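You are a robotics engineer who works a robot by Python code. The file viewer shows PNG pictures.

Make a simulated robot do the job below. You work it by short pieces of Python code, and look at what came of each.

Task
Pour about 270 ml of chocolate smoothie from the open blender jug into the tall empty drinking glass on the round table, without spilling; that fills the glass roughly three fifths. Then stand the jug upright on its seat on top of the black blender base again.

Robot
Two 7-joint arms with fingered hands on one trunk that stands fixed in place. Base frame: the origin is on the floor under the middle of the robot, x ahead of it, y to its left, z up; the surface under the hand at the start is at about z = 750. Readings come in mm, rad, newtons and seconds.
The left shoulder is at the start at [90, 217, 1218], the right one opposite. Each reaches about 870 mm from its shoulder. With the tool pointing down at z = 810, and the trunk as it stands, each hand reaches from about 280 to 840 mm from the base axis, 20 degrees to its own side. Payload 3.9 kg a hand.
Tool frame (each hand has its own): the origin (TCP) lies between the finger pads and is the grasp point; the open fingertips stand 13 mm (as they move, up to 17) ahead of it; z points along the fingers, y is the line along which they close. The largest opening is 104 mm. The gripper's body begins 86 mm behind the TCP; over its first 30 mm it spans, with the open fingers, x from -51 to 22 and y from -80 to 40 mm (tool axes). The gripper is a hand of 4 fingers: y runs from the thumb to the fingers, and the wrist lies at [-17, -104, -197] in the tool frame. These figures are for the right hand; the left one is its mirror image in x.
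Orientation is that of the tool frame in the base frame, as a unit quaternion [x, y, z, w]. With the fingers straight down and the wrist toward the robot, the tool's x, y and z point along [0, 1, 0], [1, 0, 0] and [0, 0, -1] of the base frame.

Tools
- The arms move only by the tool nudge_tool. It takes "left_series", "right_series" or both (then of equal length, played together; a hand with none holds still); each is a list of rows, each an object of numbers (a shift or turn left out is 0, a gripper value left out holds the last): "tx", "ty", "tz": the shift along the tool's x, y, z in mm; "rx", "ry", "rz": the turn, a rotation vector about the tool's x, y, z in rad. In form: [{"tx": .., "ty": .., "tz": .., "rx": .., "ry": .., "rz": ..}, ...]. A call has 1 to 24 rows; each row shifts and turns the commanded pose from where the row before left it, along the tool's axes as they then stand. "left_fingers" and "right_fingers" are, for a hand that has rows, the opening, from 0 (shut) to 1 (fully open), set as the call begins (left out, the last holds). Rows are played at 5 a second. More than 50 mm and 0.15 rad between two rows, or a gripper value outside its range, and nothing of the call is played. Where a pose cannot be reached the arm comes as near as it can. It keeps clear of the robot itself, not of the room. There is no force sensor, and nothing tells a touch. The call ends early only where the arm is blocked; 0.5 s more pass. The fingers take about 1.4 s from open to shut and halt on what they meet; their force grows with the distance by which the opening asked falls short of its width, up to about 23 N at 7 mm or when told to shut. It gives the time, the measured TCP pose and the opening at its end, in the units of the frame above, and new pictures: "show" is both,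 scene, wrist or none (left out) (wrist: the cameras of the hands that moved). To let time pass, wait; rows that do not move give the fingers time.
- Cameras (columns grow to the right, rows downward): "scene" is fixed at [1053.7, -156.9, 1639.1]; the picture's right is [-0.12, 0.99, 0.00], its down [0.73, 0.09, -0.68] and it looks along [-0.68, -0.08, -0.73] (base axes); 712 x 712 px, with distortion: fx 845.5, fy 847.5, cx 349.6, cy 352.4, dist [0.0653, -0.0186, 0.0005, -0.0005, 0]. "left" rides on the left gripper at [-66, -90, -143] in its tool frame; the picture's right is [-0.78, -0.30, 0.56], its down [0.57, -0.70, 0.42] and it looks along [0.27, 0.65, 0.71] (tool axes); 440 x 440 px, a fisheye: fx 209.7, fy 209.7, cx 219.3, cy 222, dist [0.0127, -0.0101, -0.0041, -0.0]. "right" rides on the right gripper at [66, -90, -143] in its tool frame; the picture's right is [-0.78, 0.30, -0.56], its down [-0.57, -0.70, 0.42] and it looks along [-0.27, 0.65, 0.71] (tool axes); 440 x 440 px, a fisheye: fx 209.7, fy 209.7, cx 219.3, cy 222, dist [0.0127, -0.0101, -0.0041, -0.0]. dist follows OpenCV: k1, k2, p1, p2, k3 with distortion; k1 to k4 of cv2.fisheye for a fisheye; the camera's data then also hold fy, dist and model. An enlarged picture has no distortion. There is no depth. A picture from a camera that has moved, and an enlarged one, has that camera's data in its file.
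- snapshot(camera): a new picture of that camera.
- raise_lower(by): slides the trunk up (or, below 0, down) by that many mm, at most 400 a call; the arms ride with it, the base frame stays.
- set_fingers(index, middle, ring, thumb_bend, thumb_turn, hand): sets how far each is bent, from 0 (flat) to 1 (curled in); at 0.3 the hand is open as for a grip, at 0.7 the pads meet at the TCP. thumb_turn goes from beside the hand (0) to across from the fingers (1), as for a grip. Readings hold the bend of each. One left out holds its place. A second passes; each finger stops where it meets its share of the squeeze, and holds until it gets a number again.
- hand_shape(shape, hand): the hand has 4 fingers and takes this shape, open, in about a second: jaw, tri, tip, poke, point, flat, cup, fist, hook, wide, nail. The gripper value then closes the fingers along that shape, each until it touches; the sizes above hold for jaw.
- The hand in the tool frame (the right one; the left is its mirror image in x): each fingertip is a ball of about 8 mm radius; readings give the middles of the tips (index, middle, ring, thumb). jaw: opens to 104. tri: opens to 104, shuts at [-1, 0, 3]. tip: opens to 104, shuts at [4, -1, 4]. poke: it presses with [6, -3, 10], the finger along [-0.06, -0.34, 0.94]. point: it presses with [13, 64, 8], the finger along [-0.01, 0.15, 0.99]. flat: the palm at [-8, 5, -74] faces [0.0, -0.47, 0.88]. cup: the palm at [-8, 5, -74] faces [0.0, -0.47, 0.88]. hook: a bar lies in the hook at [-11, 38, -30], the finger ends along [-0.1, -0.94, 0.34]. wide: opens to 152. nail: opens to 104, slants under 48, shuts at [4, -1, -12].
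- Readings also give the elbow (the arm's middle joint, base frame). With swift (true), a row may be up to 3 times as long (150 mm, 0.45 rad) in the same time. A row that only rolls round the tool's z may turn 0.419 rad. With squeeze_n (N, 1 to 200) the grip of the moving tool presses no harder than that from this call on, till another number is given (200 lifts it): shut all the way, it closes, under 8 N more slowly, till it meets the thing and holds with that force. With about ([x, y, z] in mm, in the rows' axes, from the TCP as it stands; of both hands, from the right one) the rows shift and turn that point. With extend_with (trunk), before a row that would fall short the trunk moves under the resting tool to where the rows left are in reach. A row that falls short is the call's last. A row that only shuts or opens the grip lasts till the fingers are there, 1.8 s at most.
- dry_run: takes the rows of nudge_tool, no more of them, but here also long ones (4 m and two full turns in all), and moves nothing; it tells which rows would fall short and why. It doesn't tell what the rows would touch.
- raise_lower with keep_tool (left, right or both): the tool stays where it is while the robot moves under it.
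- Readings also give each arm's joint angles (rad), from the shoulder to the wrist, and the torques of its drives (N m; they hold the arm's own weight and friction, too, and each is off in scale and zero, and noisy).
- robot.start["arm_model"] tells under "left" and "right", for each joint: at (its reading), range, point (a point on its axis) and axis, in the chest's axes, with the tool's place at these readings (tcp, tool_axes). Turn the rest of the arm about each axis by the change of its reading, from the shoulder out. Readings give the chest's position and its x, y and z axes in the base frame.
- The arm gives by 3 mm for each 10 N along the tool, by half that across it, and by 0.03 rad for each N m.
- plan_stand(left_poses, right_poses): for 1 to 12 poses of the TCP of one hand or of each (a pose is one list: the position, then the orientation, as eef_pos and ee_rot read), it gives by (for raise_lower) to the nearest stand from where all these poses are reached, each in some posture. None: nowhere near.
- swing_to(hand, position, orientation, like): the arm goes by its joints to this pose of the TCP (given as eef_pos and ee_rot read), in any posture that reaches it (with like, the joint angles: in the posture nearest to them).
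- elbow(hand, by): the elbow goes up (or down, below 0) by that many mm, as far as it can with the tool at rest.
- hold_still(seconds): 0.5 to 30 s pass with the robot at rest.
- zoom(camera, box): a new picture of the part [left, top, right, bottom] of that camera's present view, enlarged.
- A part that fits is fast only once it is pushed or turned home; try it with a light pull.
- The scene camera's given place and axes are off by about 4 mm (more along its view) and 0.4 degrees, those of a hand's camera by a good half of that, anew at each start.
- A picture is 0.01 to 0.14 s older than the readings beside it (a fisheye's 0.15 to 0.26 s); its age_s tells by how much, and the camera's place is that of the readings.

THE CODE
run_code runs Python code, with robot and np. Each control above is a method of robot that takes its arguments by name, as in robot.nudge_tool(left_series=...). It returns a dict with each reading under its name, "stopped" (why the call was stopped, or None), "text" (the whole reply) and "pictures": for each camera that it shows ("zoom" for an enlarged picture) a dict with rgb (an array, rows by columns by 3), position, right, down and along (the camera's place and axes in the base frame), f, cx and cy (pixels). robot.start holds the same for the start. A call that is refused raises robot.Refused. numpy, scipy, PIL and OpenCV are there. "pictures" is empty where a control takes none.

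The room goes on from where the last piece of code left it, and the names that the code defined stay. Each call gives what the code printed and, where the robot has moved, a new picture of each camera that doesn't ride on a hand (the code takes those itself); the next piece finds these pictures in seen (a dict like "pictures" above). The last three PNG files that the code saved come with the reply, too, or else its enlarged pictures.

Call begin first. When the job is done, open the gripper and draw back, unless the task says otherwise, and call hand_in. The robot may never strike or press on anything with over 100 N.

Request:
begin()

```text
The code runs in /workdir/runs/start0.
t: 0.0
left_eef_pos: [604.7, 40.6, 1224.6]
left_ee_rot: [0.707, 0.707, 0.0, 0.0]
left_grip_width: 103.7
left_shape: jaw
left_bend: [0.3, 0.3, 0.3, 0.3, 0.98]
left_fingertips: [[-11.7, 59.1, 3.2], [11.0, 60.3, 3.8], [34.7, 60.2, -0.8], [0.0, -60.3, 1.3]]
left_joint angles: [1.639, 0.864, -0.906, 1.428, -1.927, 1.628, -2.297]
left_joint torques: [17.02, 5.43, 6.94, -1.46, 0.37, -0.79, 0.34]
left_elbow: [343.3, 337.4, 1292.0]
right_eef_pos: [502.7, -337.6, 1234.3]
right_ee_rot: [0.706, 0.708, 0.0, 0.0]
right_grip_width: 103.8
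right_shape: jaw
right_bend: [0.3, 0.3, 0.3, 0.3, 0.98]
right_fingertips: [[12.1, 58.5, 3.1], [-10.9, 60.3, 3.4], [-34.8, 59.1, -0.1], [-0.4, -60.6, 1.3]]
right_joint angles: [0.539, 1.592, 0.119, 2.119, 1.534, -1.585, 0.696]
right_joint torques: [11.25, 7.34, 6.23, -3.09, -0.91, 0.74, -0.01]
right_elbow: [144.5, -502.5, 1232.2]
trunk travel left (down, up): [-650.0, 290.0]
chest position: [0.5, 1.2, 1198.3]
chest axes: [[1.0, 0.0004, -0.0002], [-0.0004, 1.0, 0.0001], [0.0002, -0.0001, 1.0]]
at 0 s; pictures: scene
```

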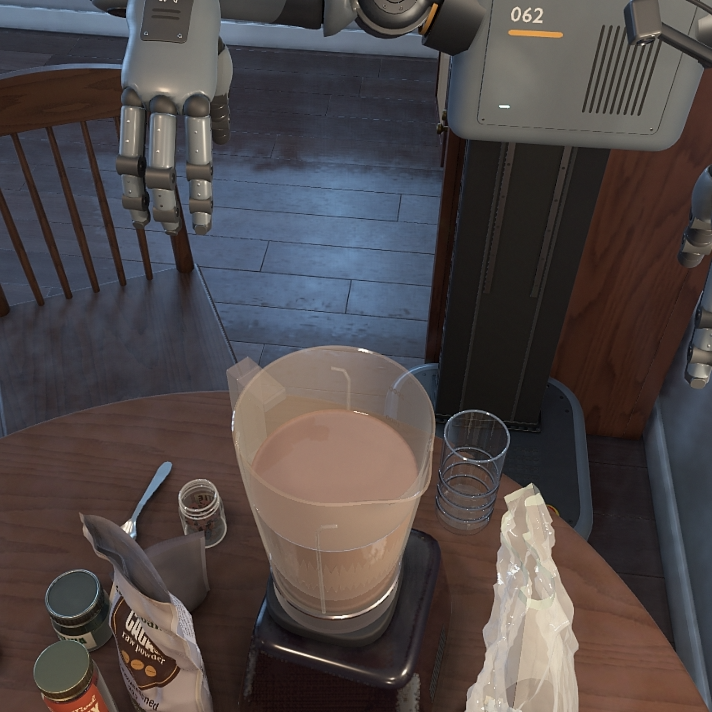

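```python
print(robot.start.keys())
print(robot.start['arm_model'])
from PIL import Image
def save(p,name,scale=1):
    im=Image.fromarray(np.asarray(p['rgb']).astype(np.uint8))
    if scale!=1: im=im.resize((int(im.width*scale),int(im.height*scale)),Image.LANCZOS)
    im.save(name)
for c in ['left','right']:
    r=robot.snapshot(camera=c)
    p=r['pictures'][c]
    print({k:v for k,v in p.items() if k!='rgb'})
    save(p,c+'.png',2)
r=robot.zoom(camera='scene',box=[200,320,560,680])
save(r['pictures']['zoom'],'z.png')
print({k:v for k,v in r['pictures']['zoom'].items() if k!='rgb'})
print(r['text'])
```

```text
dict_keys(['stopped', 'text', 't', 'left_eef_pos', 'left_ee_rot', 'left_grip_width', 'left_shape', 'left_bend', 'left_fingertips', 'left_joint angles', 'left_joint torques', 'left_elbow', 'right_eef_pos', 'right_ee_rot', 'right_grip_width', 'right_shape', 'right_bend', 'right_fingertips', 'right_joint angles', 'right_joint torques', 'right_elbow', 'trunk travel left (down, up)', 'chest position', 'chest axes', 'pictures', 'arm_model'])
{'left': {'at': [1.63956, 0.86481, -0.90635, 1.42768, -1.92737, 1.62874, -2.29633], 'range': [[-1.15192, 2.96706], [-0.40143, 2.56563], [-2.56563, 2.56563], [0.03491, 2.51327], [-2.86234, 2.86234], [-2.00713, 2.00713], [-3.00197, 3.00197]], 'point': [[69.8, 153.7, 0.1], [90.3, 216.7, 21.0], [163.4, 259.6, 39.6], [345.2, 335.0, 95.3], [422.3, 271.6, 148.4], [500.1, 57.7, 223.9], [533.2, 57.7, 179.9]], 'axis': [[0.0001, -0.9554, -0.2954], [-0.0689, -0.2947, 0.9531], [-0.8427, -0.4942, -0.2137], [0.3835, -0.2723, -0.8825], [-0.4943, 0.7467, -0.4452], [0.5972, 0.6638, 0.4502], [-0.6019, -0.0001, 0.7985]], 'slides': [False, False, False, False, False, False, False], 'tcp': [604.6, 40.9, 27.3], 'tool_axes': [[-0.0003, 1.0, -0.0002], [1.0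, 0.0003, 0.0002], [0.0002, -0.0002, -1.0]]}, 'right': {'at': [0.53861, 1.59139, 0.11868, 2.119, 1.53432, -1.58458, 0.69604], 'range': [[-1.15192, 2.96706], [-0.40143, 2.56563], [-2.56563, 2.56563], [0.03491, 2.51327], [-2.86234, 2.86234], [-2.00713, 2.00713], [-3.00197, 3.00197]], 'point': [[69.8, -153.4, 0.1], [80.3, -222.1, 2.9], [92.6, -307.8, 7.9], [144.9, -503.4, 37.2], [226.6, -456.3, 99.4], [398.2, -354.8, 232.8], [431.3, -354.8, 188.9]], 'axis': [[-0.0001, -0.9553, 0.2956], [-0.8584, -0.1516, -0.4901], [0.1414, -0.9882, 0.058], [-0.5913, -0.0373, 0.8056], [0.6039, 0.6416, 0.473], [0.5126, -0.767, 0.3859], [0.602, 0.0006, -0.7985]], 'slides': [False, False, False, False, False, False, False], 'tcp': [502.6, -337.9, 36.3], 'tool_axes': [[-0.0009, 1.0, 0.0001], [1.0, 0.0009, 0.0003], [0.0003, 0.0001, -1.0]]}}
{'position': array([ 516.1,  -25.6, 1368.6]), 'right': array([-0.2968, -0.7757, -0.5568]), 'down': array([-0.7016,  0.5727, -0.4239]), 'along': array([ 0.6478,  0.2649, -0.7143]), 'f': 209.7, 'cx': 219.3, 'cy': 222.0, 'fy': 209.7, 'dist': array([ 0.0127, -0.0101, -0.0041, -0.    ]), 'model': 'fisheye', 'age_s': 0.194}
{'position': array([ 412.5, -271.6, 1377.1]), 'right': array([ 0.2978, -0.7754,  0.557 ]), 'down': array([-0.7016, -0.5733, -0.4231]), 'along': array([ 0.6474, -0.2648, -0.7147]), 'f': 209.7, 'cx': 219.3, 'cy': 222.0, 'fy': 209.7, 'dist': array([ 0.0127, -0.0101, -0.0041, -0.    ]), 'model': 'fisheye', 'age_s': 0.219}
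{'position': array([1053.7, -156.9, 1639.1]), 'right': array([-0.1223,  0.9925,  0.    ]), 'down': array([ 0.7267,  0.0895, -0.6811]), 'along': array([-0.676 , -0.0833, -0.7322]), 'f': 1677.4, 'cx': 295.9, 'cy': 66.9, 'age_s': 0.037}
1.98 times; it has an f, cx and cy of its own
at 0 s; pictures: left.png, right.png, z.png
```

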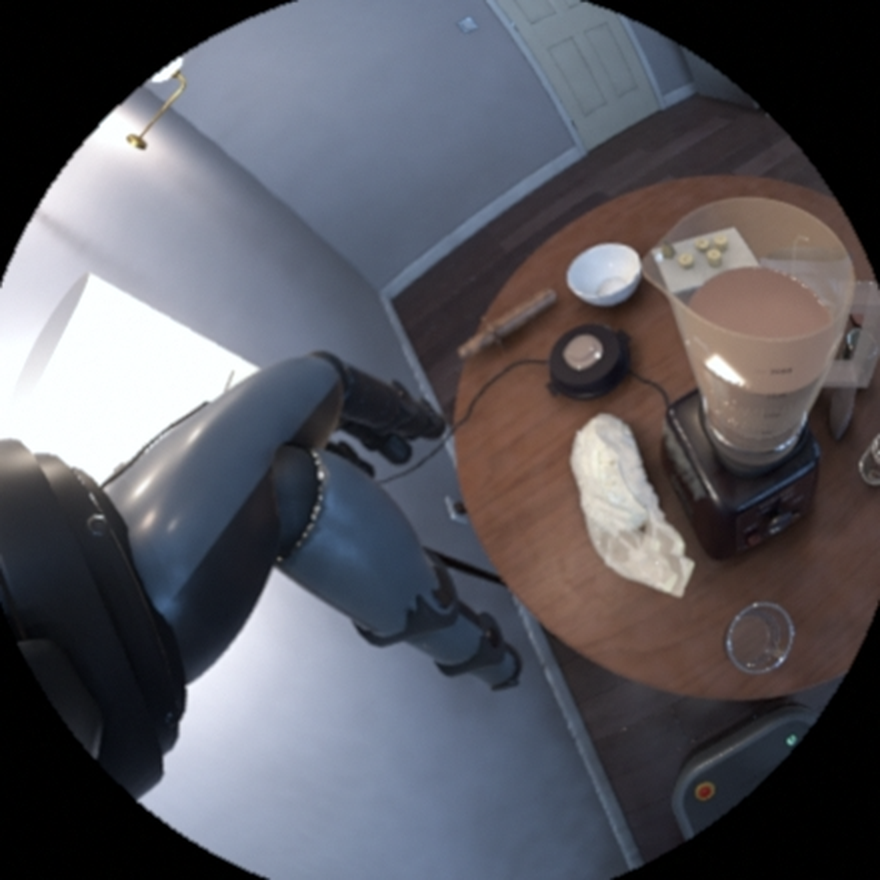

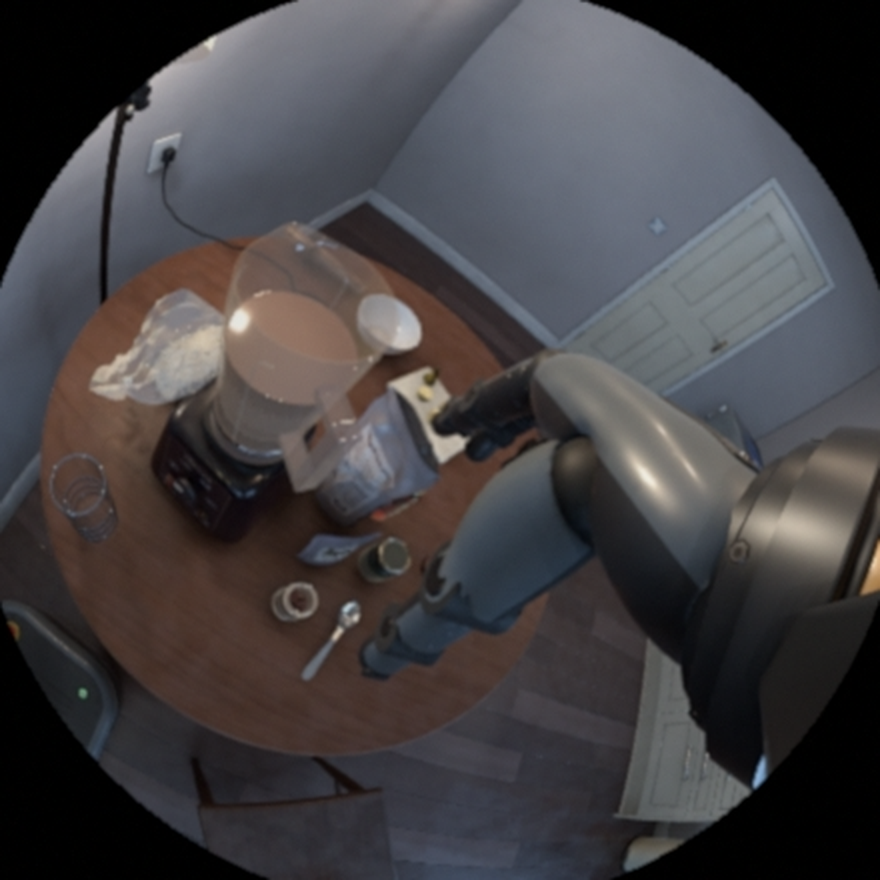

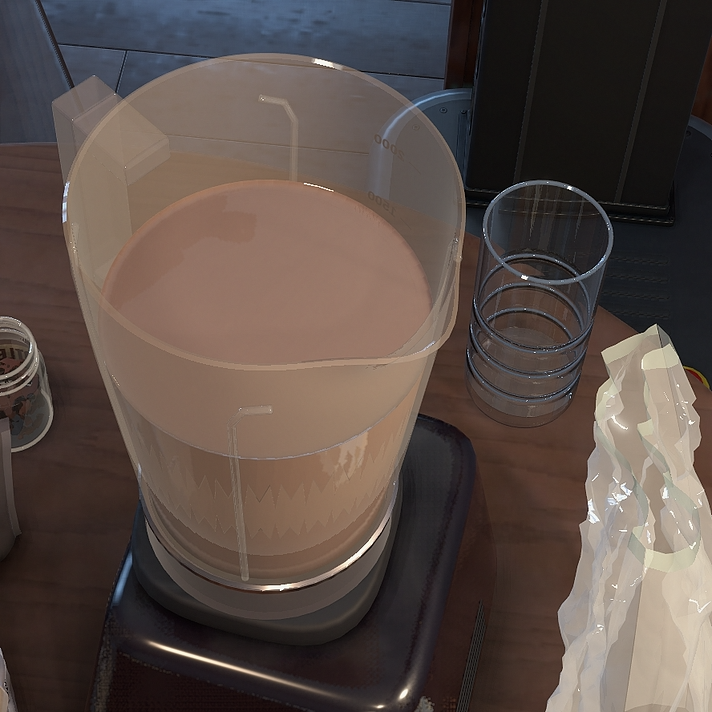

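```python
import cv2
from scipy.spatial.transform import Rotation as Rot
P={}
def zm(cam,box,name):
    r=robot.zoom(camera=cam,box=box)
    p=r['pictures']['zoom']; P[name]=p; save(p,name+'.png'); 
    print(name,p['rgb'].shape,{k:v for k,v in p.items() if k!='rgb'})
    return p
P['s0']=robot.start['pictures']['scene']
print({k:v for k,v in P['s0'].items() if k!='rgb'})
zm('scene',[205,330,335,460],'s_handle')
zm('right',[70,100,230,260],'r_jug')
zm('left',[300,85,440,285],'l_jug')
```

```text
{'position': array([1053.7, -156.9, 1639.1]), 'right': array([-0.1223,  0.9925,  0.    ]), 'down': array([ 0.7267,  0.0895, -0.6811]), 'along': array([-0.676 , -0.0833, -0.7322]), 'f': 845.5, 'cx': 349.6, 'cy': 352.4, 'fy': 847.5, 'dist': array([ 0.0653, -0.0186,  0.0005, -0.0005,  0.    ]), 'model': 'radial', 'age_s': 0.037}
s_handle (712, 712, 3) {'position': array([1053.7, -156.9, 1639.1]), 'right': array([-0.1223,  0.9925,  0.    ]), 'down': array([ 0.7267,  0.0895, -0.6811]), 'along': array([-0.676 , -0.0833, -0.7322]), 'f': 4641.8, 'cx': 792.1, 'cy': 123.1, 'age_s': 0.037}
r_jug (440, 440, 3) {'position': array([ 412.5, -271.6, 1377.1]), 'right': array([ 0.2978, -0.7754,  0.557 ]), 'down': array([-0.7016, -0.5733, -0.4231]), 'along': array([ 0.6474, -0.2648, -0.7147]), 'f': 410.8, 'cx': 416.3, 'cy': 344.4, 'age_s': 0.219}
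l_jug (440, 440, 3) {'position': array([ 516.1,  -25.6, 1368.6]), 'right': array([-0.2968, -0.7757, -0.5568]), 'down': array([-0.7016,  0.5727, -0.4239]), 'along': array([ 0.6478,  0.2649, -0.7143]), 'f': 163.8, 'cx': 88.5, 'cy': 351.1, 'age_s': 0.194}
at 0 s; pictures: s_handle.png, r_jug.png, l_jug.png
```

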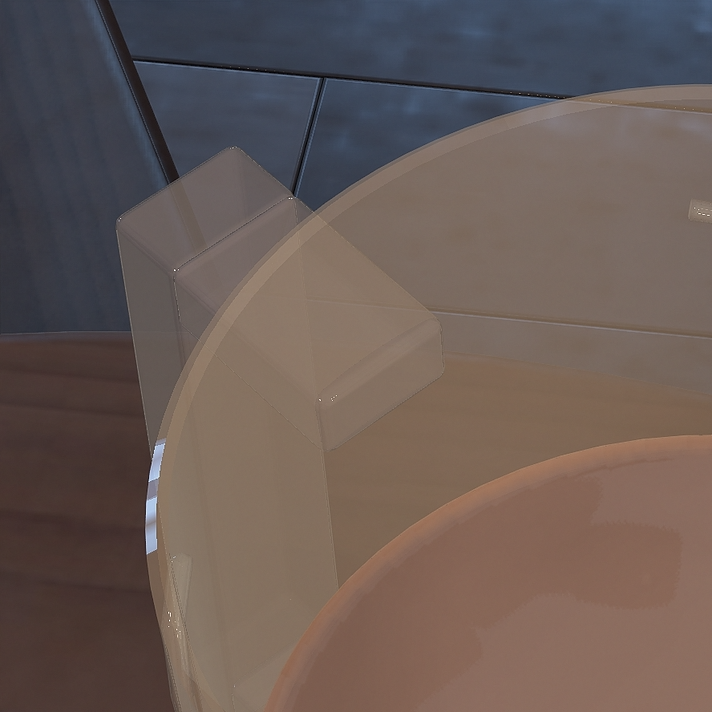

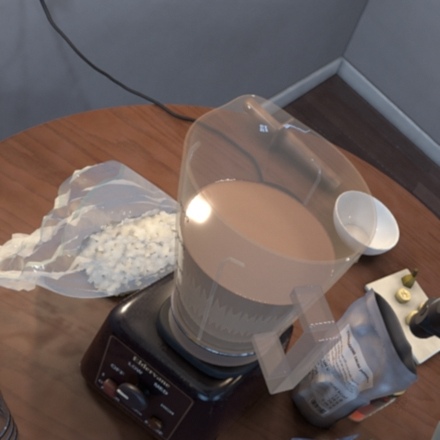

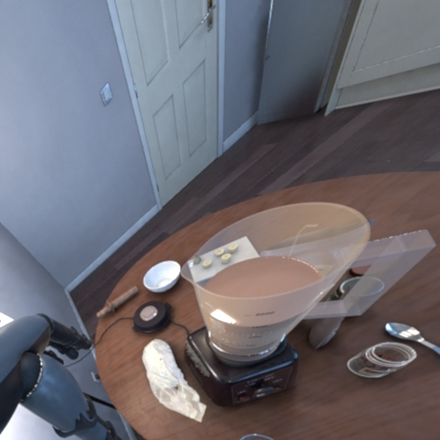

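```python
def axes(p):
    R=np.array([p['right'],p['down'],p['along']],float)
    U,_,Vt=np.linalg.svd(R); return U@Vt
def ray(p,u,v):
    f=p['f']; fy=p.get('fy',f)
    K=np.array([[f,0,p['cx']],[0,fy,p['cy']],[0,0,1]],float)
    m=p.get('model')
    if m=='fisheye':
        x=(u-p['cx'])/f; y=(v-p['cy'])/fy; td=np.hypot(x,y); k=p['dist']; t=td
        for _ in range(20):
            t=t-(t*(1+k[0]*t**2+k[1]*t**4+k[2]*t**6+k[3]*t**8)-td)/(1+3*k[0]*t**2+5*k[1]*t**4+7*k[2]*t**6+9*k[3]*t**8)
        d=np.array([np.sin(t)*x/max(td,1e-9),np.sin(t)*y/max(td,1e-9),np.cos(t)])
    elif m=='radial':
        xy=cv2.undistortPoints(np.array([[[u,v]]],float),K,np.array(p['dist'],float))[0,0]
        d=np.array([xy[0],xy[1],1.])
    else:
        d=np.array([(u-p['cx'])/f,(v-p['cy'])/fy,1.])
    d=axes(p).T@d
    return np.array(p['position'],float),d/np.linalg.norm(d)
def proj(p,X):
    X=np.atleast_2d(np.array(X,float))
    c=(X-np.array(p['position']))@axes(p).T
    f=p['f']; fy=p.get('fy',f); m=p.get('model')
    if m=='fisheye':
        r=np.hypot(c[:,0],c[:,1]); t=np.arctan2(r,c[:,2]); k=p['dist']
        td=t*(1+k[0]*t**2+k[1]*t**4+k[2]*t**6+k[3]*t**8)
        x=td*c[:,0]/np.maximum(r,1e-9); y=td*c[:,1]/np.maximum(r,1e-9)
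    else:
        x=c[:,0]/c[:,2]; y=c[:,1]/c[:,2]
        if m=='radial':
            k1,k2,p1,p2,k3=p['dist']; r2=x*x+y*y; s=1+k1*r2+k2*r2**2+k3*r2**3
            x,y=x*s+2*p1*x*y+p2*(r2+2*x*x), y*s+p1*(r2+2*y*y)+2*p2*x*y
    return np.stack([f*x+p['cx'],fy*y+p['cy']],1)
def tri(obs):
    A=np.zeros((3,3));b=np.zeros(3);rs=[]
    for p,u,v in obs:
        o,d=ray(p,u,v); M=np.eye(3)-np.outer(d,d); A+=M; b+=M@o; rs.append((o,M))
    X=np.linalg.solve(A,b)
    return X,[round(float(np.linalg.norm(M@(X-o))),1) for o,M in rs]
def onz(p,u,v,z):
    o,d=ray(p,u,v); return o+d*(z-o[2])/d[2]
np.set_printoptions(precision=1,suppress=True,linewidth=150)
for c in ['left','right']:
    P[c+'0']=robot.snapshot(camera=c)['pictures'][c]
S=P['s0'];L=P['left0'];Rr=P['right0']
print('glass rim',tri([(S,477,435),(L,760/2,638/2),(Rr,79/2,486/2)]))
print('spout',tri([(S,424,493),(L,645/2,262/2),(Rr,294/2,222/2)]))
print('spoon tip',tri([(S,168,463),(Rr,305/2,678/2)]))
print('small jar',tri([(S,199,497),(Rr,297/2,601/2)]))
print('handle top corner A',tri([(P['s_handle'],234,147),(P['r_jug'],322,345),(P['l_jug'],437,246)]))
zm('scene',[420,395,540,545],'s_glass')
zm('scene',[235,520,455,712],'s_base')
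zm('right',[130,180,200,255],'r_handle')
```

```text
glass rim (array([481. , -85.7, 904.2]), [2.8, 3.3, 1.2])
spout (array([ 728.6, -145.1, 1156.2]), [1.6, 2.8, 3.7])
spoon tip (array([ 456.3, -457.9,  755.6]), [4.4, 4.4])
small jar (array([ 541.4, -386.4,  820.5]), [6.0, 6.0])
handle top corner A (array([ 588.9, -298.6, 1117.7]), [1.6, 1.2, 1.9])
s_glass (712, 712, 3) {'position': array([1053.7, -156.9, 1639.1]), 'right': array([-0.1,  1. ,  0. ]), 'down': array([ 0.7,  0.1, -0.7]), 'along': array([-0.7, -0.1, -0.7]), 'f': 4038.2, 'cx': -264.9, 'cy': -202.3, 'age_s': 0.037}
s_base (712, 712, 3) {'position': array([1053.7, -156.9, 1639.1]), 'right': array([-0.1,  1. ,  0. ]), 'down': array([ 0.7,  0.1, -0.7]), 'along': array([-0.7, -0.1, -0.7]), 'f': 2747.0, 'cx': 370.7, 'cy': -458.1, 'age_s': 0.037}
r_handle (440, 440, 3) {'position': array([ 412.5, -271.6, 1377.1]), 'right': array([ 0.3, -0.8,  0.6]), 'down': array([-0.7, -0.6, -0.4]), 'along': array([ 0.6, -0.3, -0.7]), 'f': 1143.9, 'cx': 535.0, 'cy': 246.6, 'age_s': 0.219}
at 0 s; pictures: s_glass.png, s_base.png, r_handle.png
```

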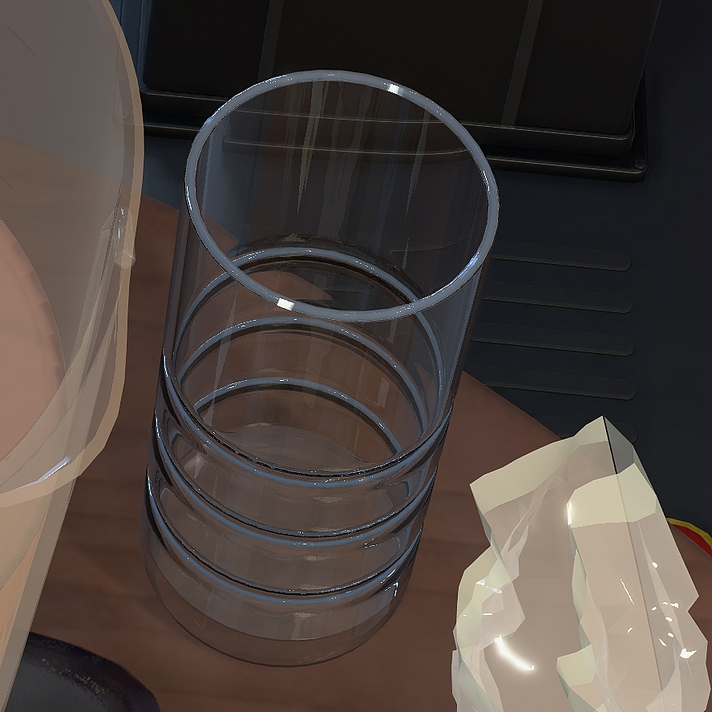

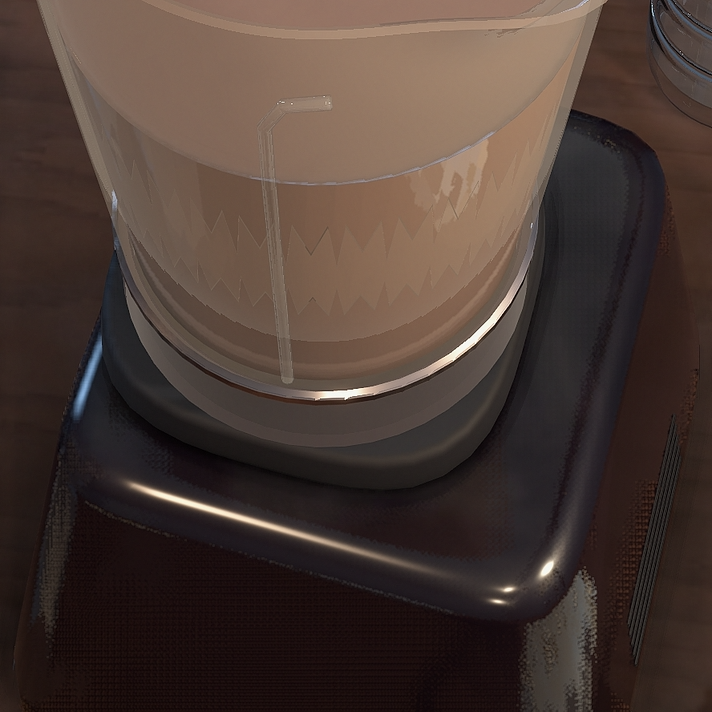

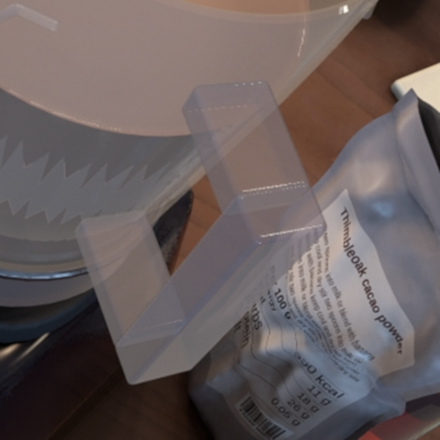

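```python
from scipy.optimize import least_squares
H=P['s_handle'];RH=P['r_handle']
for n,a,b in [('A',(234,147),(255,243)),('B',(117,222),(324,229)),('Ai',(294,198),(240,193)),('Bi',(176,272),(307,183)),('Aj',(440,322),(197,88)),('Bj',(320,402),(268,83))]:
    print(n,tri([(H,*a),(RH,*b)]))
def fitcircle(obs,x0,fixz=None):
    def res(x):
        z=x[2] if fixz is None else fixz
        out=[]
        for p,pts in obs:
            for u,v in pts:
                X=onz(p,u,v,z); out.append(np.hypot(X[0]-x[0],X[1]-x[1])-x[3])
        if fixz is not None: out.append(x[2]-fixz)
        return out
    s=least_squares(res,x0); return s.x,np.round(s.fun,1)
G=P['s_glass']
gs=[(186,180),(330,70),(498,205),(360,320),(240,94),(440,105),(460,286),(230,275),(285,308)]
gl=[(726/2,640/2),(794/2,636/2),(762/2,603/2),(758/2,673/2)]
gr=[(50/2,485/2),(106/2,485/2),(78/2,455/2),(80/2,517/2)]
print(fitcircle([(G,gs),(L,gl),(Rr,gr)],[480,-85,900,36]))
print(fitcircle([(G,gs)],[480,-85,900,36],904))
Z=dict(P['s_handle']); Z.update(f=1677.4,cx=295.9,cy=66.9); P['z0']=Z
js=[(63,205),(80,150),(130,93),(200,62),(275,54),(350,70),(420,110),(460,175),(75,260),(130,325),(200,358)]
print(fitcircle([(Z,js)],[660,-200,1156,80],1156))
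jr=[(183,150),(178,200),(200,236),(260,262),(330,265),(368,240),(374,210),(350,165)]
print(fitcircle([(Z,js),(P['r_jug'],jr)],[660,-200,1156,80]))
```

```text
A (array([ 588.6, -296.8, 1118.6]), [3.0, 3.0])
B (array([ 605.8, -310.9, 1118.4]), [3.3, 3.3])
Ai (array([ 598.5, -285.9, 1119.5]), [2.7, 2.7])
Bi (array([ 614.9, -299.9, 1119.1]), [3.2, 3.2])
Aj (array([ 619.4, -260.2, 1119.1]), [2.4, 2.4])
Bj (array([ 636.5, -274.7, 1118.9]), [2.5, 2.5])
(array([480.8, -86.1, 904.9,  35.8]), array([ 1.8,  0.3, -2.9, -0.7,  1.2, -1.3, -2.3,  1.6,  0.8,  4.4, -0.9, -2.1,  1.6,  0.4, -1.3,  1. , -1.5]))
(array([480. , -88.4, 904. ,  35.6]), array([-0.3,  0.2, -0.2, -0.1, -0.3,  0.3, -0.2,  0.2,  0.3,  0. ]))
(array([ 673.8, -215.7, 1156. ,   72.7]), array([ 0.6,  0.2,  0.7, -0.1, -0.5, -1.1,  0.5,  0.8, -0.2, -0.6, -0.2,  0. ]))
(array([ 668.3, -213.1, 1148.3,   75.2]), array([ 2.6,  2.3,  2.4,  0.7, -1. , -3.1, -3. , -3.8,  1.2, -0.5, -1.5, -2.8,  6.1,  9.8, -0.4, -8.9, -6. ,  0.8,  5.2]))
at 0 s; pictures: none, as the robot has not moved
```

```python
# handle bottom: points in r_handle lie under A,B
def onvert(p,u,v,xy):
    o,d=ray(p,u,v); t=np.dot(np.array(xy)-o[:2],d[:2])/np.dot(d[:2],d[:2]); X=o+t*d
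    return X,np.hypot(*(X[:2]-xy))
print('bot A',onvert(RH,130,383,(588.6,-296.8)),'bot B',onvert(RH,192,368,(605.8,-310.9)))
print('inner bot',onvert(RH,118,345,(598.5,-285.9)),onvert(RH,183,327,(614.9,-299.9)))
liq=[(102,290),(130,230),(200,190),(270,180),(350,200),(410,250),(431,305),(290,459),(200,442),(370,430)]
for z in [1040,1050,1060,1070]:
    print(z,fitcircle([(Z,liq)],[660,-200,z,60],z))
B=P['s_base']
ring=[(125,275),(160,335),(240,385),(330,400),(420,383),(490,330),(530,260)]
for z in [930,940,950,960,970]:
    print('ring',z,fitcircle([(B,ring)],[660,-200,z,60],z))
foot=[(128,320),(170,390),(250,436),(330,447),(420,430),(490,375),(525,300)]
for z in [920,930,940,950]:
    print('foot',z,fitcircle([(B,foot)],[660,-200,z,60],z))
AM=robot.start['arm_model']
def fk(hand,q,chest=np.array([0.5,1.2,1198.3]),full=False):
    m=AM[hand]; T=np.eye(4); pts=[]
    for i in range(7):
        a=np.array(m['axis'][i]); a/=np.linalg.norm(a); p=np.array(m['point'][i])
        pts.append((T@np.r_[p,1])[:3]+chest)
        Ri=Rot.from_rotvec(a*(q[i]-m['at'][i])).as_matrix(); Ti=np.eye(4); Ti[:3,:3]=Ri; Ti[:3,3]=p-Ri@p; T=T@Ti
    pos=(T@np.r_[m['tcp'],1])[:3]+chest; R=T[:3,:3]@np.array(m['tool_axes']).T
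    return (pos,R,np.array(pts)) if full else (pos,R)
print(fk('right',robot.start['right_joint angles'],full=True))
print('chair post foot',tri([(S,185,270),(Rr,375/2,790/2)]))
print(onz(S,185,270,450),onz(S,120,70,900),onz(S,120,70,1000))
r=robot.hand_shape(shape='hook',hand='right'); print(r['text'])
```

```text
bot A (array([ 588.9, -294.2, 1006.6]), np.float64(2.646083740776219)) bot B (array([ 606.2, -308.9, 1006. ]), np.float64(2.0340187772837033))
inner bot (array([ 598.6, -283.8, 1005.9]), np.float64(2.0660725752257747)) (array([ 615.1, -298.2, 1010.7]), np.float64(1.7102486499070926))
1040 (array([ 643.5, -221.2, 1040. ,   71.9]), array([-0.7,  2.2,  0.2, -0.5, -1. , -0.4, -0. ,  1.2, -2.7,  1.6,  0. ]))
1050 (array([ 650.4, -220.1, 1050. ,   70.7]), array([-0.7,  2.1,  0.2, -0.5, -1. , -0.4, -0. ,  1.2, -2.6,  1.5,  0. ]))
1060 (array([ 657.2, -219.1, 1060. ,   69.5]), array([-0.7,  2.1,  0.2, -0.4, -0.9, -0.4, -0. ,  1.2, -2.6,  1.5,  0. ]))
1070 (array([ 664.1, -218. , 1070. ,   68.3]), array([-0.6,  2.1,  0.2, -0.4, -0.9, -0.4, -0. ,  1.1, -2.5,  1.5,  0. ]))
ring 930 (array([ 658. , -218.7,  930. ,   61.2]), array([-0.2,  0.5, -0.4, -0.4,  0.6, -0. , -0.1,  0. ]))
ring 940 (array([ 663.6, -217.9,  940. ,   60.4]), array([-0.2,  0.5, -0.3, -0.4,  0.6, -0. , -0.1,  0. ]))
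ring 950 (array([ 669.2, -217. ,  950. ,   59.5]), array([-0.2,  0.5, -0.3, -0.4,  0.6, -0. , -0.1,  0. ]))
ring 960 (array([ 674.8, -216.1,  960. ,   58.7]), array([-0.2,  0.5, -0.3, -0.4,  0.6, -0. , -0.1,  0. ]))
ring 970 (array([ 680.4, -215.3,  970. ,   57.8]), array([-0.2,  0.5, -0.3, -0.4,  0.6, -0. , -0.1,  0. ]))
foot 920 (array([ 668.9, -217.6,  920. ,   59.4]), array([-0. ,  0.5, -0.4, -0.7,  0.7,  0.4, -0.4,  0. ]))
foot 930 (array([ 674.2, -216.8,  930. ,   58.6]), array([-0. ,  0.5, -0.4, -0.7,  0.7,  0.4, -0.4,  0. ]))
foot 940 (array([ 679.6, -215.9,  940. ,   57.8]), array([-0. ,  0.5, -0.4, -0.7,  0.6,  0.4, -0.4,  0. ]))
foot 950 (array([ 684.9, -215.1,  950. ,   56.9]), array([-0. ,  0.5, -0.4, -0.7,  0.6,  0.4, -0.4,  0. ]))
(array([ 503. , -336.9, 1235. ]), array([[-0.,  1.,  0.],
       [ 1.,  0., -0.],
       [-0.,  0., -1.]]), array([[  70.3, -152.2, 1198.4],
       [  80.8, -220.9, 1201.2],
       [  93.1, -306.6, 1206.3],
       [ 145.3, -502.2, 1235.7],
       [ 227. , -455.1, 1297.9],
       [ 398.5, -353.5, 1431.4],
       [ 431.6, -353.6, 1387.6]]))
chair post foot (array([ 368.6, -446.1, 1022.7]), [24.2, 24.2])
[-236.4 -664.9  450. ] [-231.4 -709.1  900. ] [ -57.5 -634.4 1000. ]
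t: 1.6
left_eef_pos: [604.9, 40.5, 1224.5]
left_ee_rot: [0.707, 0.707, 0.0, 0.0]
left_grip_width: 103.7
left_shape: jaw
left_bend: [0.3, 0.3, 0.3, 0.3, 0.98]
left_fingertips: [[-11.7, 59.1, 3.2], [11.0, 60.3, 3.8], [34.7, 60.2, -0.8], [0.0, -60.3, 1.3]]
left_joint angles: [1.639, 0.866, -0.906, 1.428, -1.927, 1.628, -2.297]
left_joint torques: [16.76, 5.12, 6.58, -0.94, 0.34, -0.82, 0.29]
left_elbow: [343.3, 337.4, 1292.0]
right_eef_pos: [502.7, -338.1, 1234.1]
right_ee_rot: [0.706, 0.708, 0.0, 0.0]
right_grip_width: 40.1
right_shape: hook
right_bend: [0.59, 0.51, 0.53, 0.76, 0.13]
right_fingertips: [[9.7, 34.6, -15.8], [-11.7, 39.3, -9.5], [-32.6, 34.9, -12.7], [50.1, 48.0, -41.3]]
right_joint angles: [0.539, 1.592, 0.119, 2.119, 1.534, -1.585, 0.695]
right_joint torques: [11.72, 6.99, 5.85, -3.22, -0.89, 0.79, 0.05]
right_elbow: [144.0, -501.7, 1235.0]
trunk travel left (down, up): [-650.0, 290.0]
chest position: [0.5, 1.2, 1198.3]
chest axes: [[1.0, 0.0, -0.0002], [0.0, 1.0, 0.0001], [0.0002, -0.0001, 1.0]]
at 2 s; pictures: scene
```

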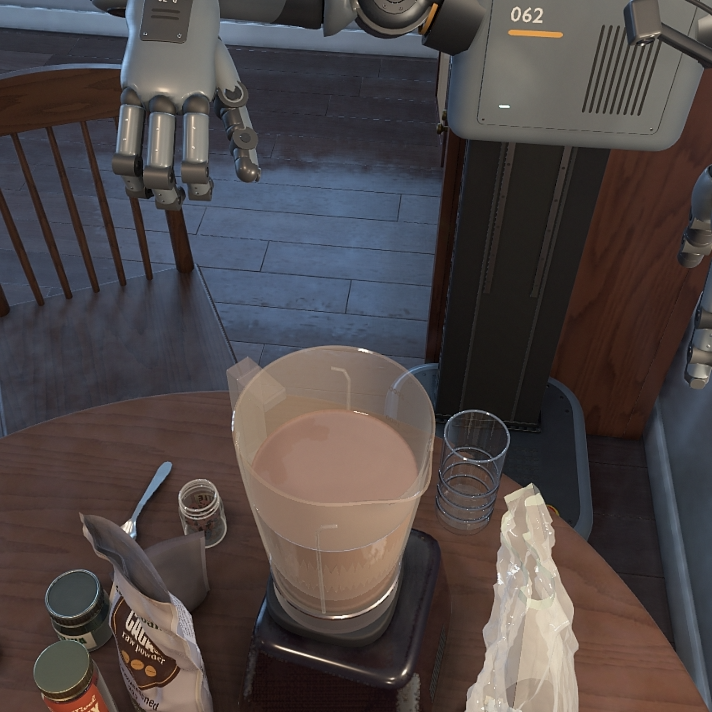

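```python
last=r
def pose(h,r=None):
    r=r or last
    return np.array(r[h+'_eef_pos'],float),Rot.from_quat(r[h+'_ee_rot']).as_matrix()
cmd={h:pose(h) for h in ['left','right']}
def rows_to(p0,R0,targets):
    rows=[];p,R=p0,R0
    for p1,R1 in targets:
        t=R.T@(p1-p); w=Rot.from_matrix(R.T@R1).as_rotvec()
        rows.append(dict(tx=float(t[0]),ty=float(t[1]),tz=float(t[2]),rx=float(w[0]),ry=float(w[1]),rz=float(w[2])))
        p,R=p1,R1
    return rows
def interp(p0,R0,p1,R1,mm=30,rad=0.1,n=None,smooth=False):
    w=Rot.from_matrix(R0.T@R1).as_rotvec()
    if n is None: n=max(1,int(np.ceil(max(np.linalg.norm(p1-p0)/mm,np.linalg.norm(w)/rad)*(1.57 if smooth else 1))))
    ss=[(i+1)/n for i in range(n)]
    if smooth: ss=[0.5-0.5*np.cos(np.pi*s) for s in ss]
    return [(p0+(p1-p0)*s,R0@Rot.from_rotvec(w*s).as_matrix()) for s in ss]
def play(h,tg,fingers=None,show=None,**kw):
    global last
    for i in range(0,len(tg),24):
        ch=tg[i:i+24]
        a={h+'_series':rows_to(*cmd[h],ch)}
        if fingers is not None: a[h+'_fingers']=fingers
        if show and i+24>=len(tg): a['show']=show
        last=robot.nudge_tool(**a,**kw)
        cmd[h]=ch[-1]
        if last['stopped']:
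            print('STOPPED',last['stopped']); cmd[h]=pose(h); break
    return last
def status(h):
    p,R=pose(h)
    print(h,'t',last['t'],'pos',p,'err',p-cmd[h][0],'roterr deg',np.degrees(Rot.from_matrix(R@cmd[h][1].T).as_rotvec()),'\n  q',last[h+'_joint angles'],'elbow',last[h+'_elbow'],'\n  tau',last[h+'_joint torques'],'\n  bend',last[h+'_bend'],'w',last[h+'_grip_width'],'chest',last['chest position'])
def move(h,p1,R1=None,mm=30,rad=0.1,smooth=False,n=None,**kw):
    if R1 is None: R1=cmd[h][1]
    r=play(h,interp(*cmd[h],np.array(p1,float),R1,mm,rad,n,smooth),**kw); status(h); return r
def dry(h,tg):
    return robot.dry_run(**{h+'_series':rows_to(*cmd[h],tg)})['text']
def unit(v): v=np.array(v,float); return v/np.linalg.norm(v)
def Rxz(x,z):
    x=unit(x); z=np.array(z,float); z=unit(z-x*(x@z)); return np.stack([x,np.cross(z,x),z],1)
def hd(a): a=np.radians(a); return np.array([np.cos(a),np.sin(a),0])
pv=np.array([500,-330,1234.])
Rv=Rxz(np.array(S['position'])-(pv+[0,-40,0]),hd(109))
print(dry('right',interp(*cmd['right'],pv,Rv)))
```

```text
every row is in reach
right fingertips at the last pose, as now bent (base frame): [[532.0, -336.0, 1211.0], [516.0, -334.0, 1195.0], [498.0, -344.0, 1186.0], [579.0, -346.0, 1223.0]]
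at 2 s; pictures: scene
```

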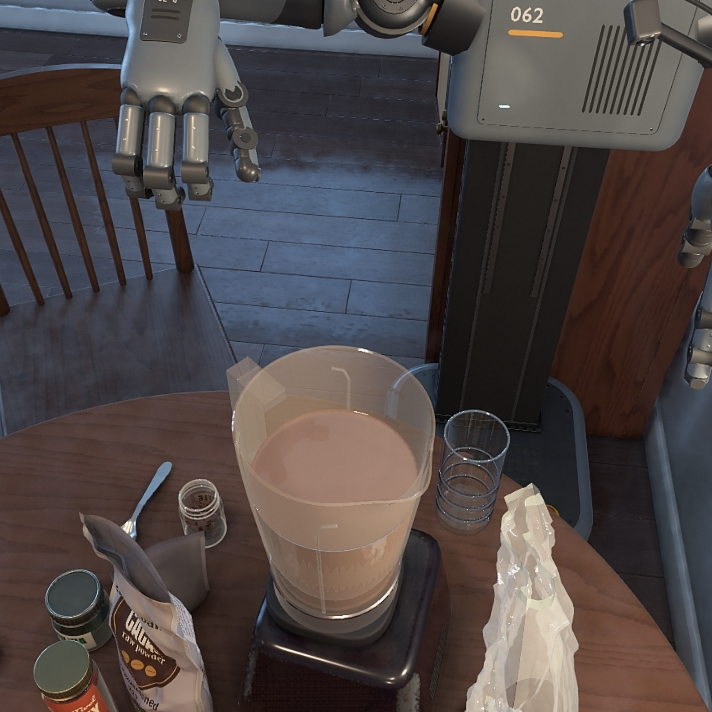

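```python
pv=np.array([500,-310,1250.])
Rv=Rxz(np.array(S['position'])-(pv+[0,-40,0]),hd(109))
move('right',pv,Rv)
from PIL import ImageDraw
def grid_profile(name,x=12):
    p0,R=pose('right')
    c=proj(S,p0+R@np.array([0,10,-50]))[0]
    box=[int(max(0,c[0]-130)),int(max(0,c[1]-130))]; box+= [box[0]+260,box[1]+260]
    p=robot.zoom(camera='scene',box=box)['pictures']['zoom']; P[name]=p
    im=Image.fromarray(p['rgb']); d=ImageDraw.Draw(im)
    for y in range(-80,121,20):
        for z in range(-140,41,20):
            u,v=proj(p,p0+R@np.array([x,y,z]))[0]; d.ellipse([u-1.5,v-1.5,u+1.5,v+1.5],fill=(255,255,0) if (y or z) else (255,0,0))
            if y==-80 : d.text((u,v-12),f'z{z}',fill=(0,255,0))
            if z==40: d.text((u+4,v),f'y{y}',fill=(0,255,0))
    for t in last['right_fingertips']:
        u,v=proj(p,p0+R@np.array(t))[0]; d.ellipse([u-3,v-3,u+3,v+3],outline=(255,0,0))
    im.save(name+'.png'); print(name,last['right_bend'],last['right_fingertips'])
grid_profile('hook_open')
play('right',[cmd['right']]*2,fingers=0)
last=robot.hold_still(seconds=1)
grid_profile('hook_shut')
last=robot.set_fingers(index=0.3,middle=0.3,ring=0.3,hand='right')
grid_profile('f03')
```

```text
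right t 5.5 pos [ 499.6 -310.9 1249.7] err [-0.4 -0.9 -0.3] roterr deg [-0.   0.2 -0.2] 
  q [0.59, 1.449, 0.0, 1.511, 2.496, -1.698, 1.452] elbow [171.8, -495.2, 1195.2] 
  tau [13.85, 9.13, 6.47, 1.23, 0.28, 0.65, -0.28] 
  bend [0.59, 0.53, 0.58, 0.76, 0.13] w 39.7 chest [-1.6, -0.1, 1191.0]
hook_open [0.59, 0.53, 0.58, 0.76, 0.13] [[9.7, 34.6, -15.8], [-10.7, 37.3, -10.1], [-33.0, 31.5, -15.1], [50.1, 48.0, -41.3]]
hook_shut [1.0, 1.0, 0.98, 0.82, 0.13] [[9.3, 2.1, -57.7], [-11.4, 1.4, -55.5], [-31.6, 0.4, -58.0], [39.8, 52.8, -43.4]]
f03 [0.89, 0.86, 0.85, 0.82, 0.13] [[7.7, 3.3, -42.8], [-11.0, 4.8, -37.6], [-29.3, 2.2, -39.5], [39.8, 52.8, -43.4]]
at 10 s; pictures: scene, hook_open.png, hook_shut.png, f03.png
```

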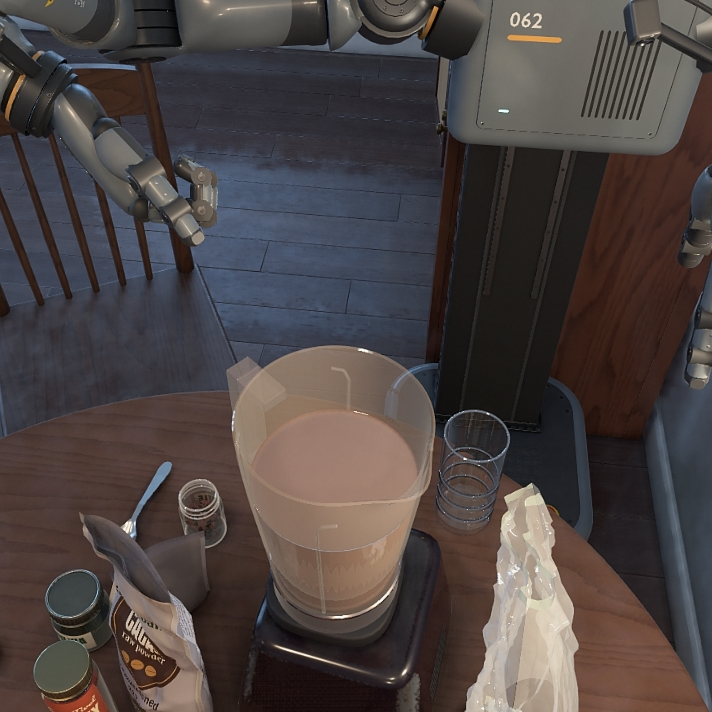

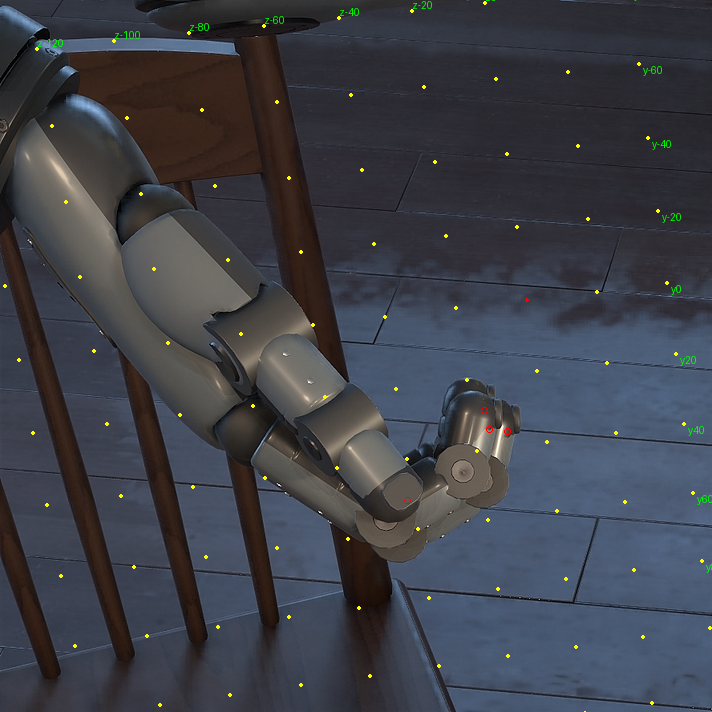

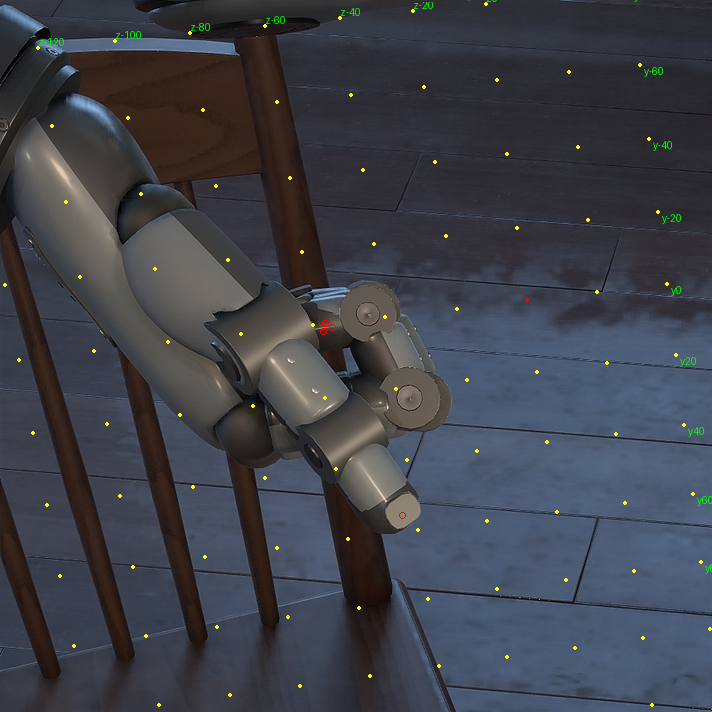

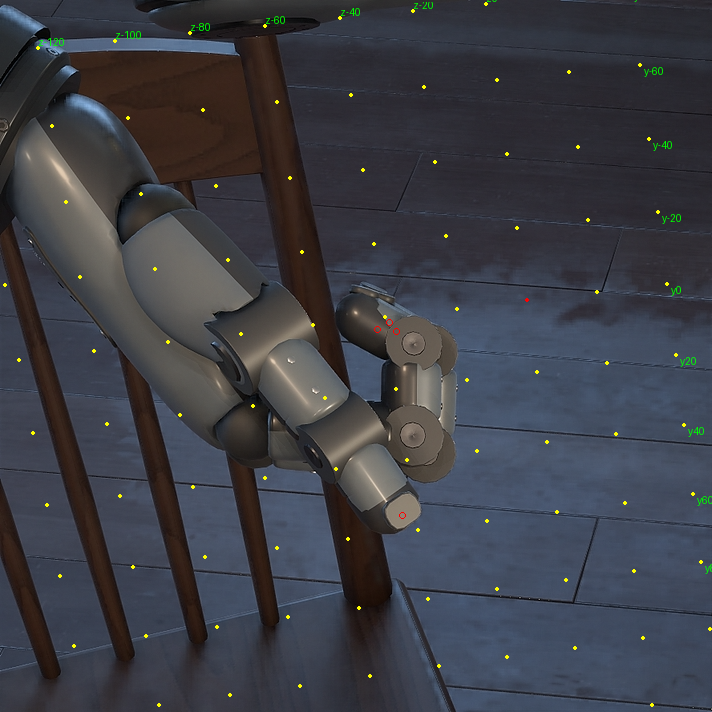

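```python
last=robot.hold_still(seconds=2); print(last['right_bend'])
last=robot.hand_shape(shape='jaw',hand='right'); print(last['right_bend'])
last=robot.hold_still(seconds=1); print(last['right_bend'])
grid_profile('jaw_open')
last=robot.set_fingers(index=0.6,middle=0.6,ring=0.6,hand='right'); print(last['right_bend'],last['t'])
last=robot.hold_still(seconds=2); print(last['right_bend'])
grid_profile('f06')
last=robot.set_fingers(index=0.85,middle=0.85,ring=0.85,hand='right'); print(last['right_bend'],last['t'])
last=robot.hold_still(seconds=2); print(last['right_bend'])
grid_profile('f085')
```

```text
[0.76, 0.55, 0.62, 0.82, 0.13]
[0.33, 0.33, 0.34, 0.35, 0.92]
[0.31, 0.3, 0.3, 0.3, 0.98]
jaw_open [0.31, 0.3, 0.3, 0.3, 0.98] [[11.2, 59.8, 3.0], [-11.7, 59.8, 5.0], [-34.5, 59.7, -0.5], [0.5, -60.0, 0.9]]
[0.56, 0.56, 0.58, 0.34, 0.98] 15.1
[0.59, 0.6, 0.6, 0.35, 0.98]
f06 [0.59, 0.6, 0.6, 0.35, 0.98] [[9.1, 21.4, 4.6], [-11.0, 20.4, 3.6], [-31.2, 21.5, -0.2], [0.5, -60.0, 0.9]]
[0.78, 0.8, 0.79, 0.34, 0.98] 18.3
[0.85, 0.85, 0.85, 0.35, 0.98]
f085 [0.85, 0.85, 0.85, 0.35, 0.98] [[5.7, -14.8, -25.4], [-11.1, -11.9, -27.0], [-29.6, -15.1, -31.2], [0.5, -60.0, 0.9]]
at 20 s; pictures: scene, jaw_open.png, f06.png, f085.png
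```

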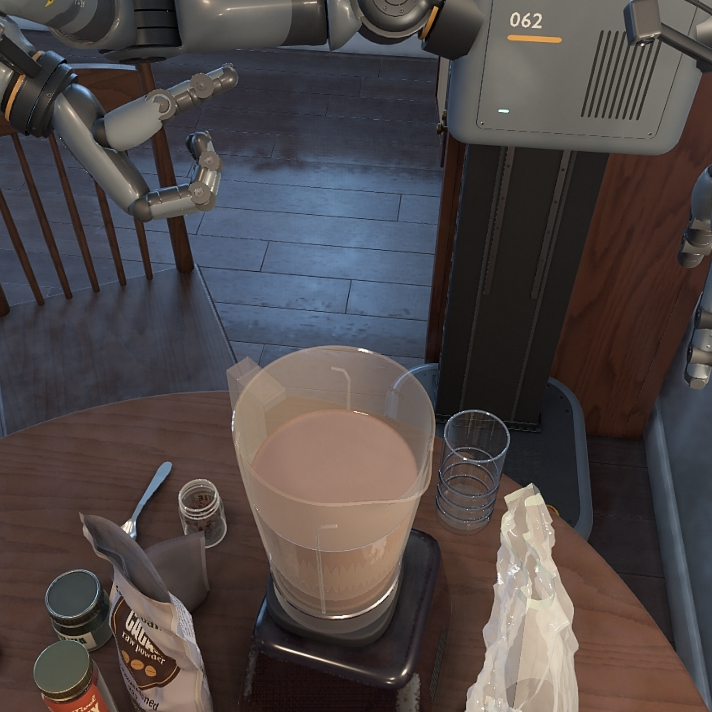

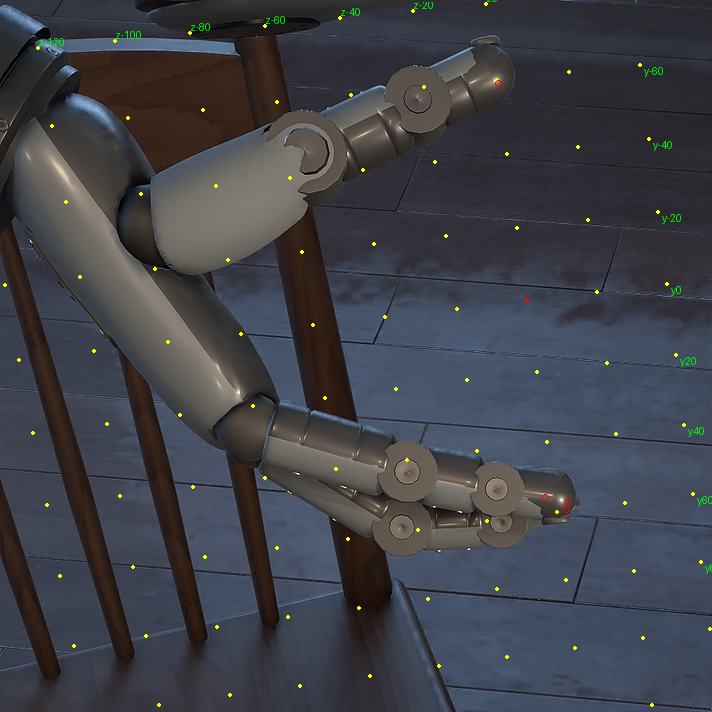

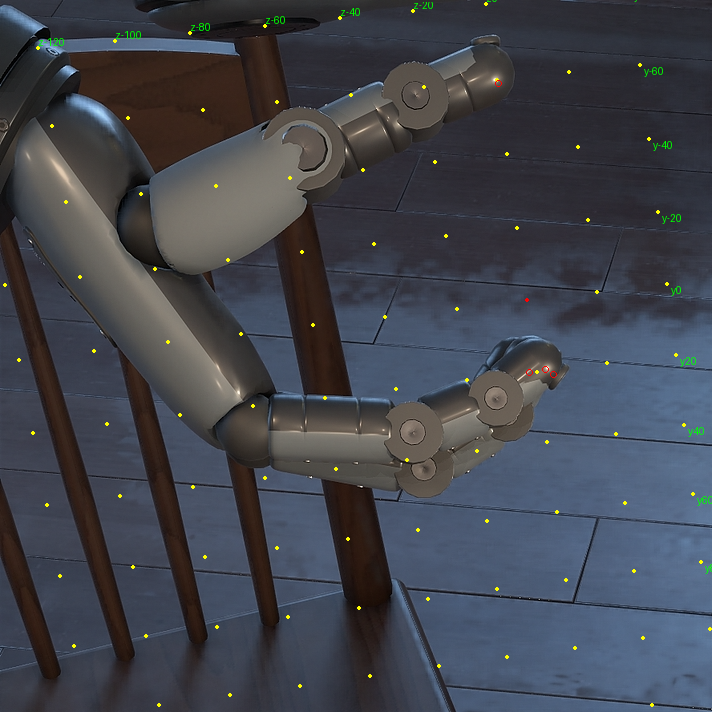

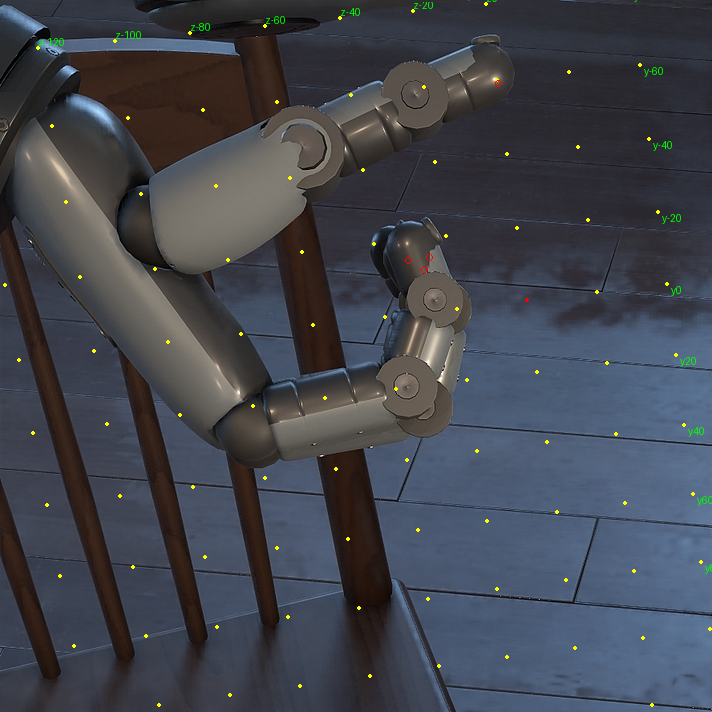

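```python
last=robot.hand_shape(shape='hook',hand='right'); last=robot.hold_still(seconds=1.5)
print(last['right_bend'],last['right_fingertips'])
last=robot.set_fingers(thumb_bend=0.0,thumb_turn=0.0,hand='right'); last=robot.hold_still(seconds=3)
grid_profile('t00')
last=robot.set_fingers(thumb_bend=0.0,thumb_turn=0.5,hand='right'); last=robot.hold_still(seconds=3)
grid_profile('t005')
last=robot.set_fingers(thumb_bend=0.0,thumb_turn=1.0,hand='right'); last=robot.hold_still(seconds=3)
grid_profile('t01')
```

```text
[0.6, 0.53, 0.57, 0.76, 0.13] [[10.5, 34.1, -16.4], [-11.1, 37.6, -10.2], [-33.2, 31.9, -15.6], [49.5, 48.4, -40.8]]
t00 [0.6, 0.53, 0.57, 0.03, 0.0] [[10.5, 34.1, -16.4], [-11.1, 37.6, -10.2], [-33.2, 31.9, -15.6], [106.2, -44.5, -88.7]]
t005 [0.6, 0.53, 0.57, 0.0, 0.47] [[10.5, 34.1, -16.4], [-11.1, 37.6, -10.2], [-33.2, 31.9, -15.6], [71.3, -73.0, -30.6]]
t01 [0.6, 0.53, 0.57, 0.02, 0.95] [[10.5, 34.1, -16.4], [-11.1, 37.6, -10.2], [-33.2, 31.9, -15.6], [2.1, -77.2, -7.1]]
at 36 s; pictures: scene, t00.png, t005.png, t01.png
```

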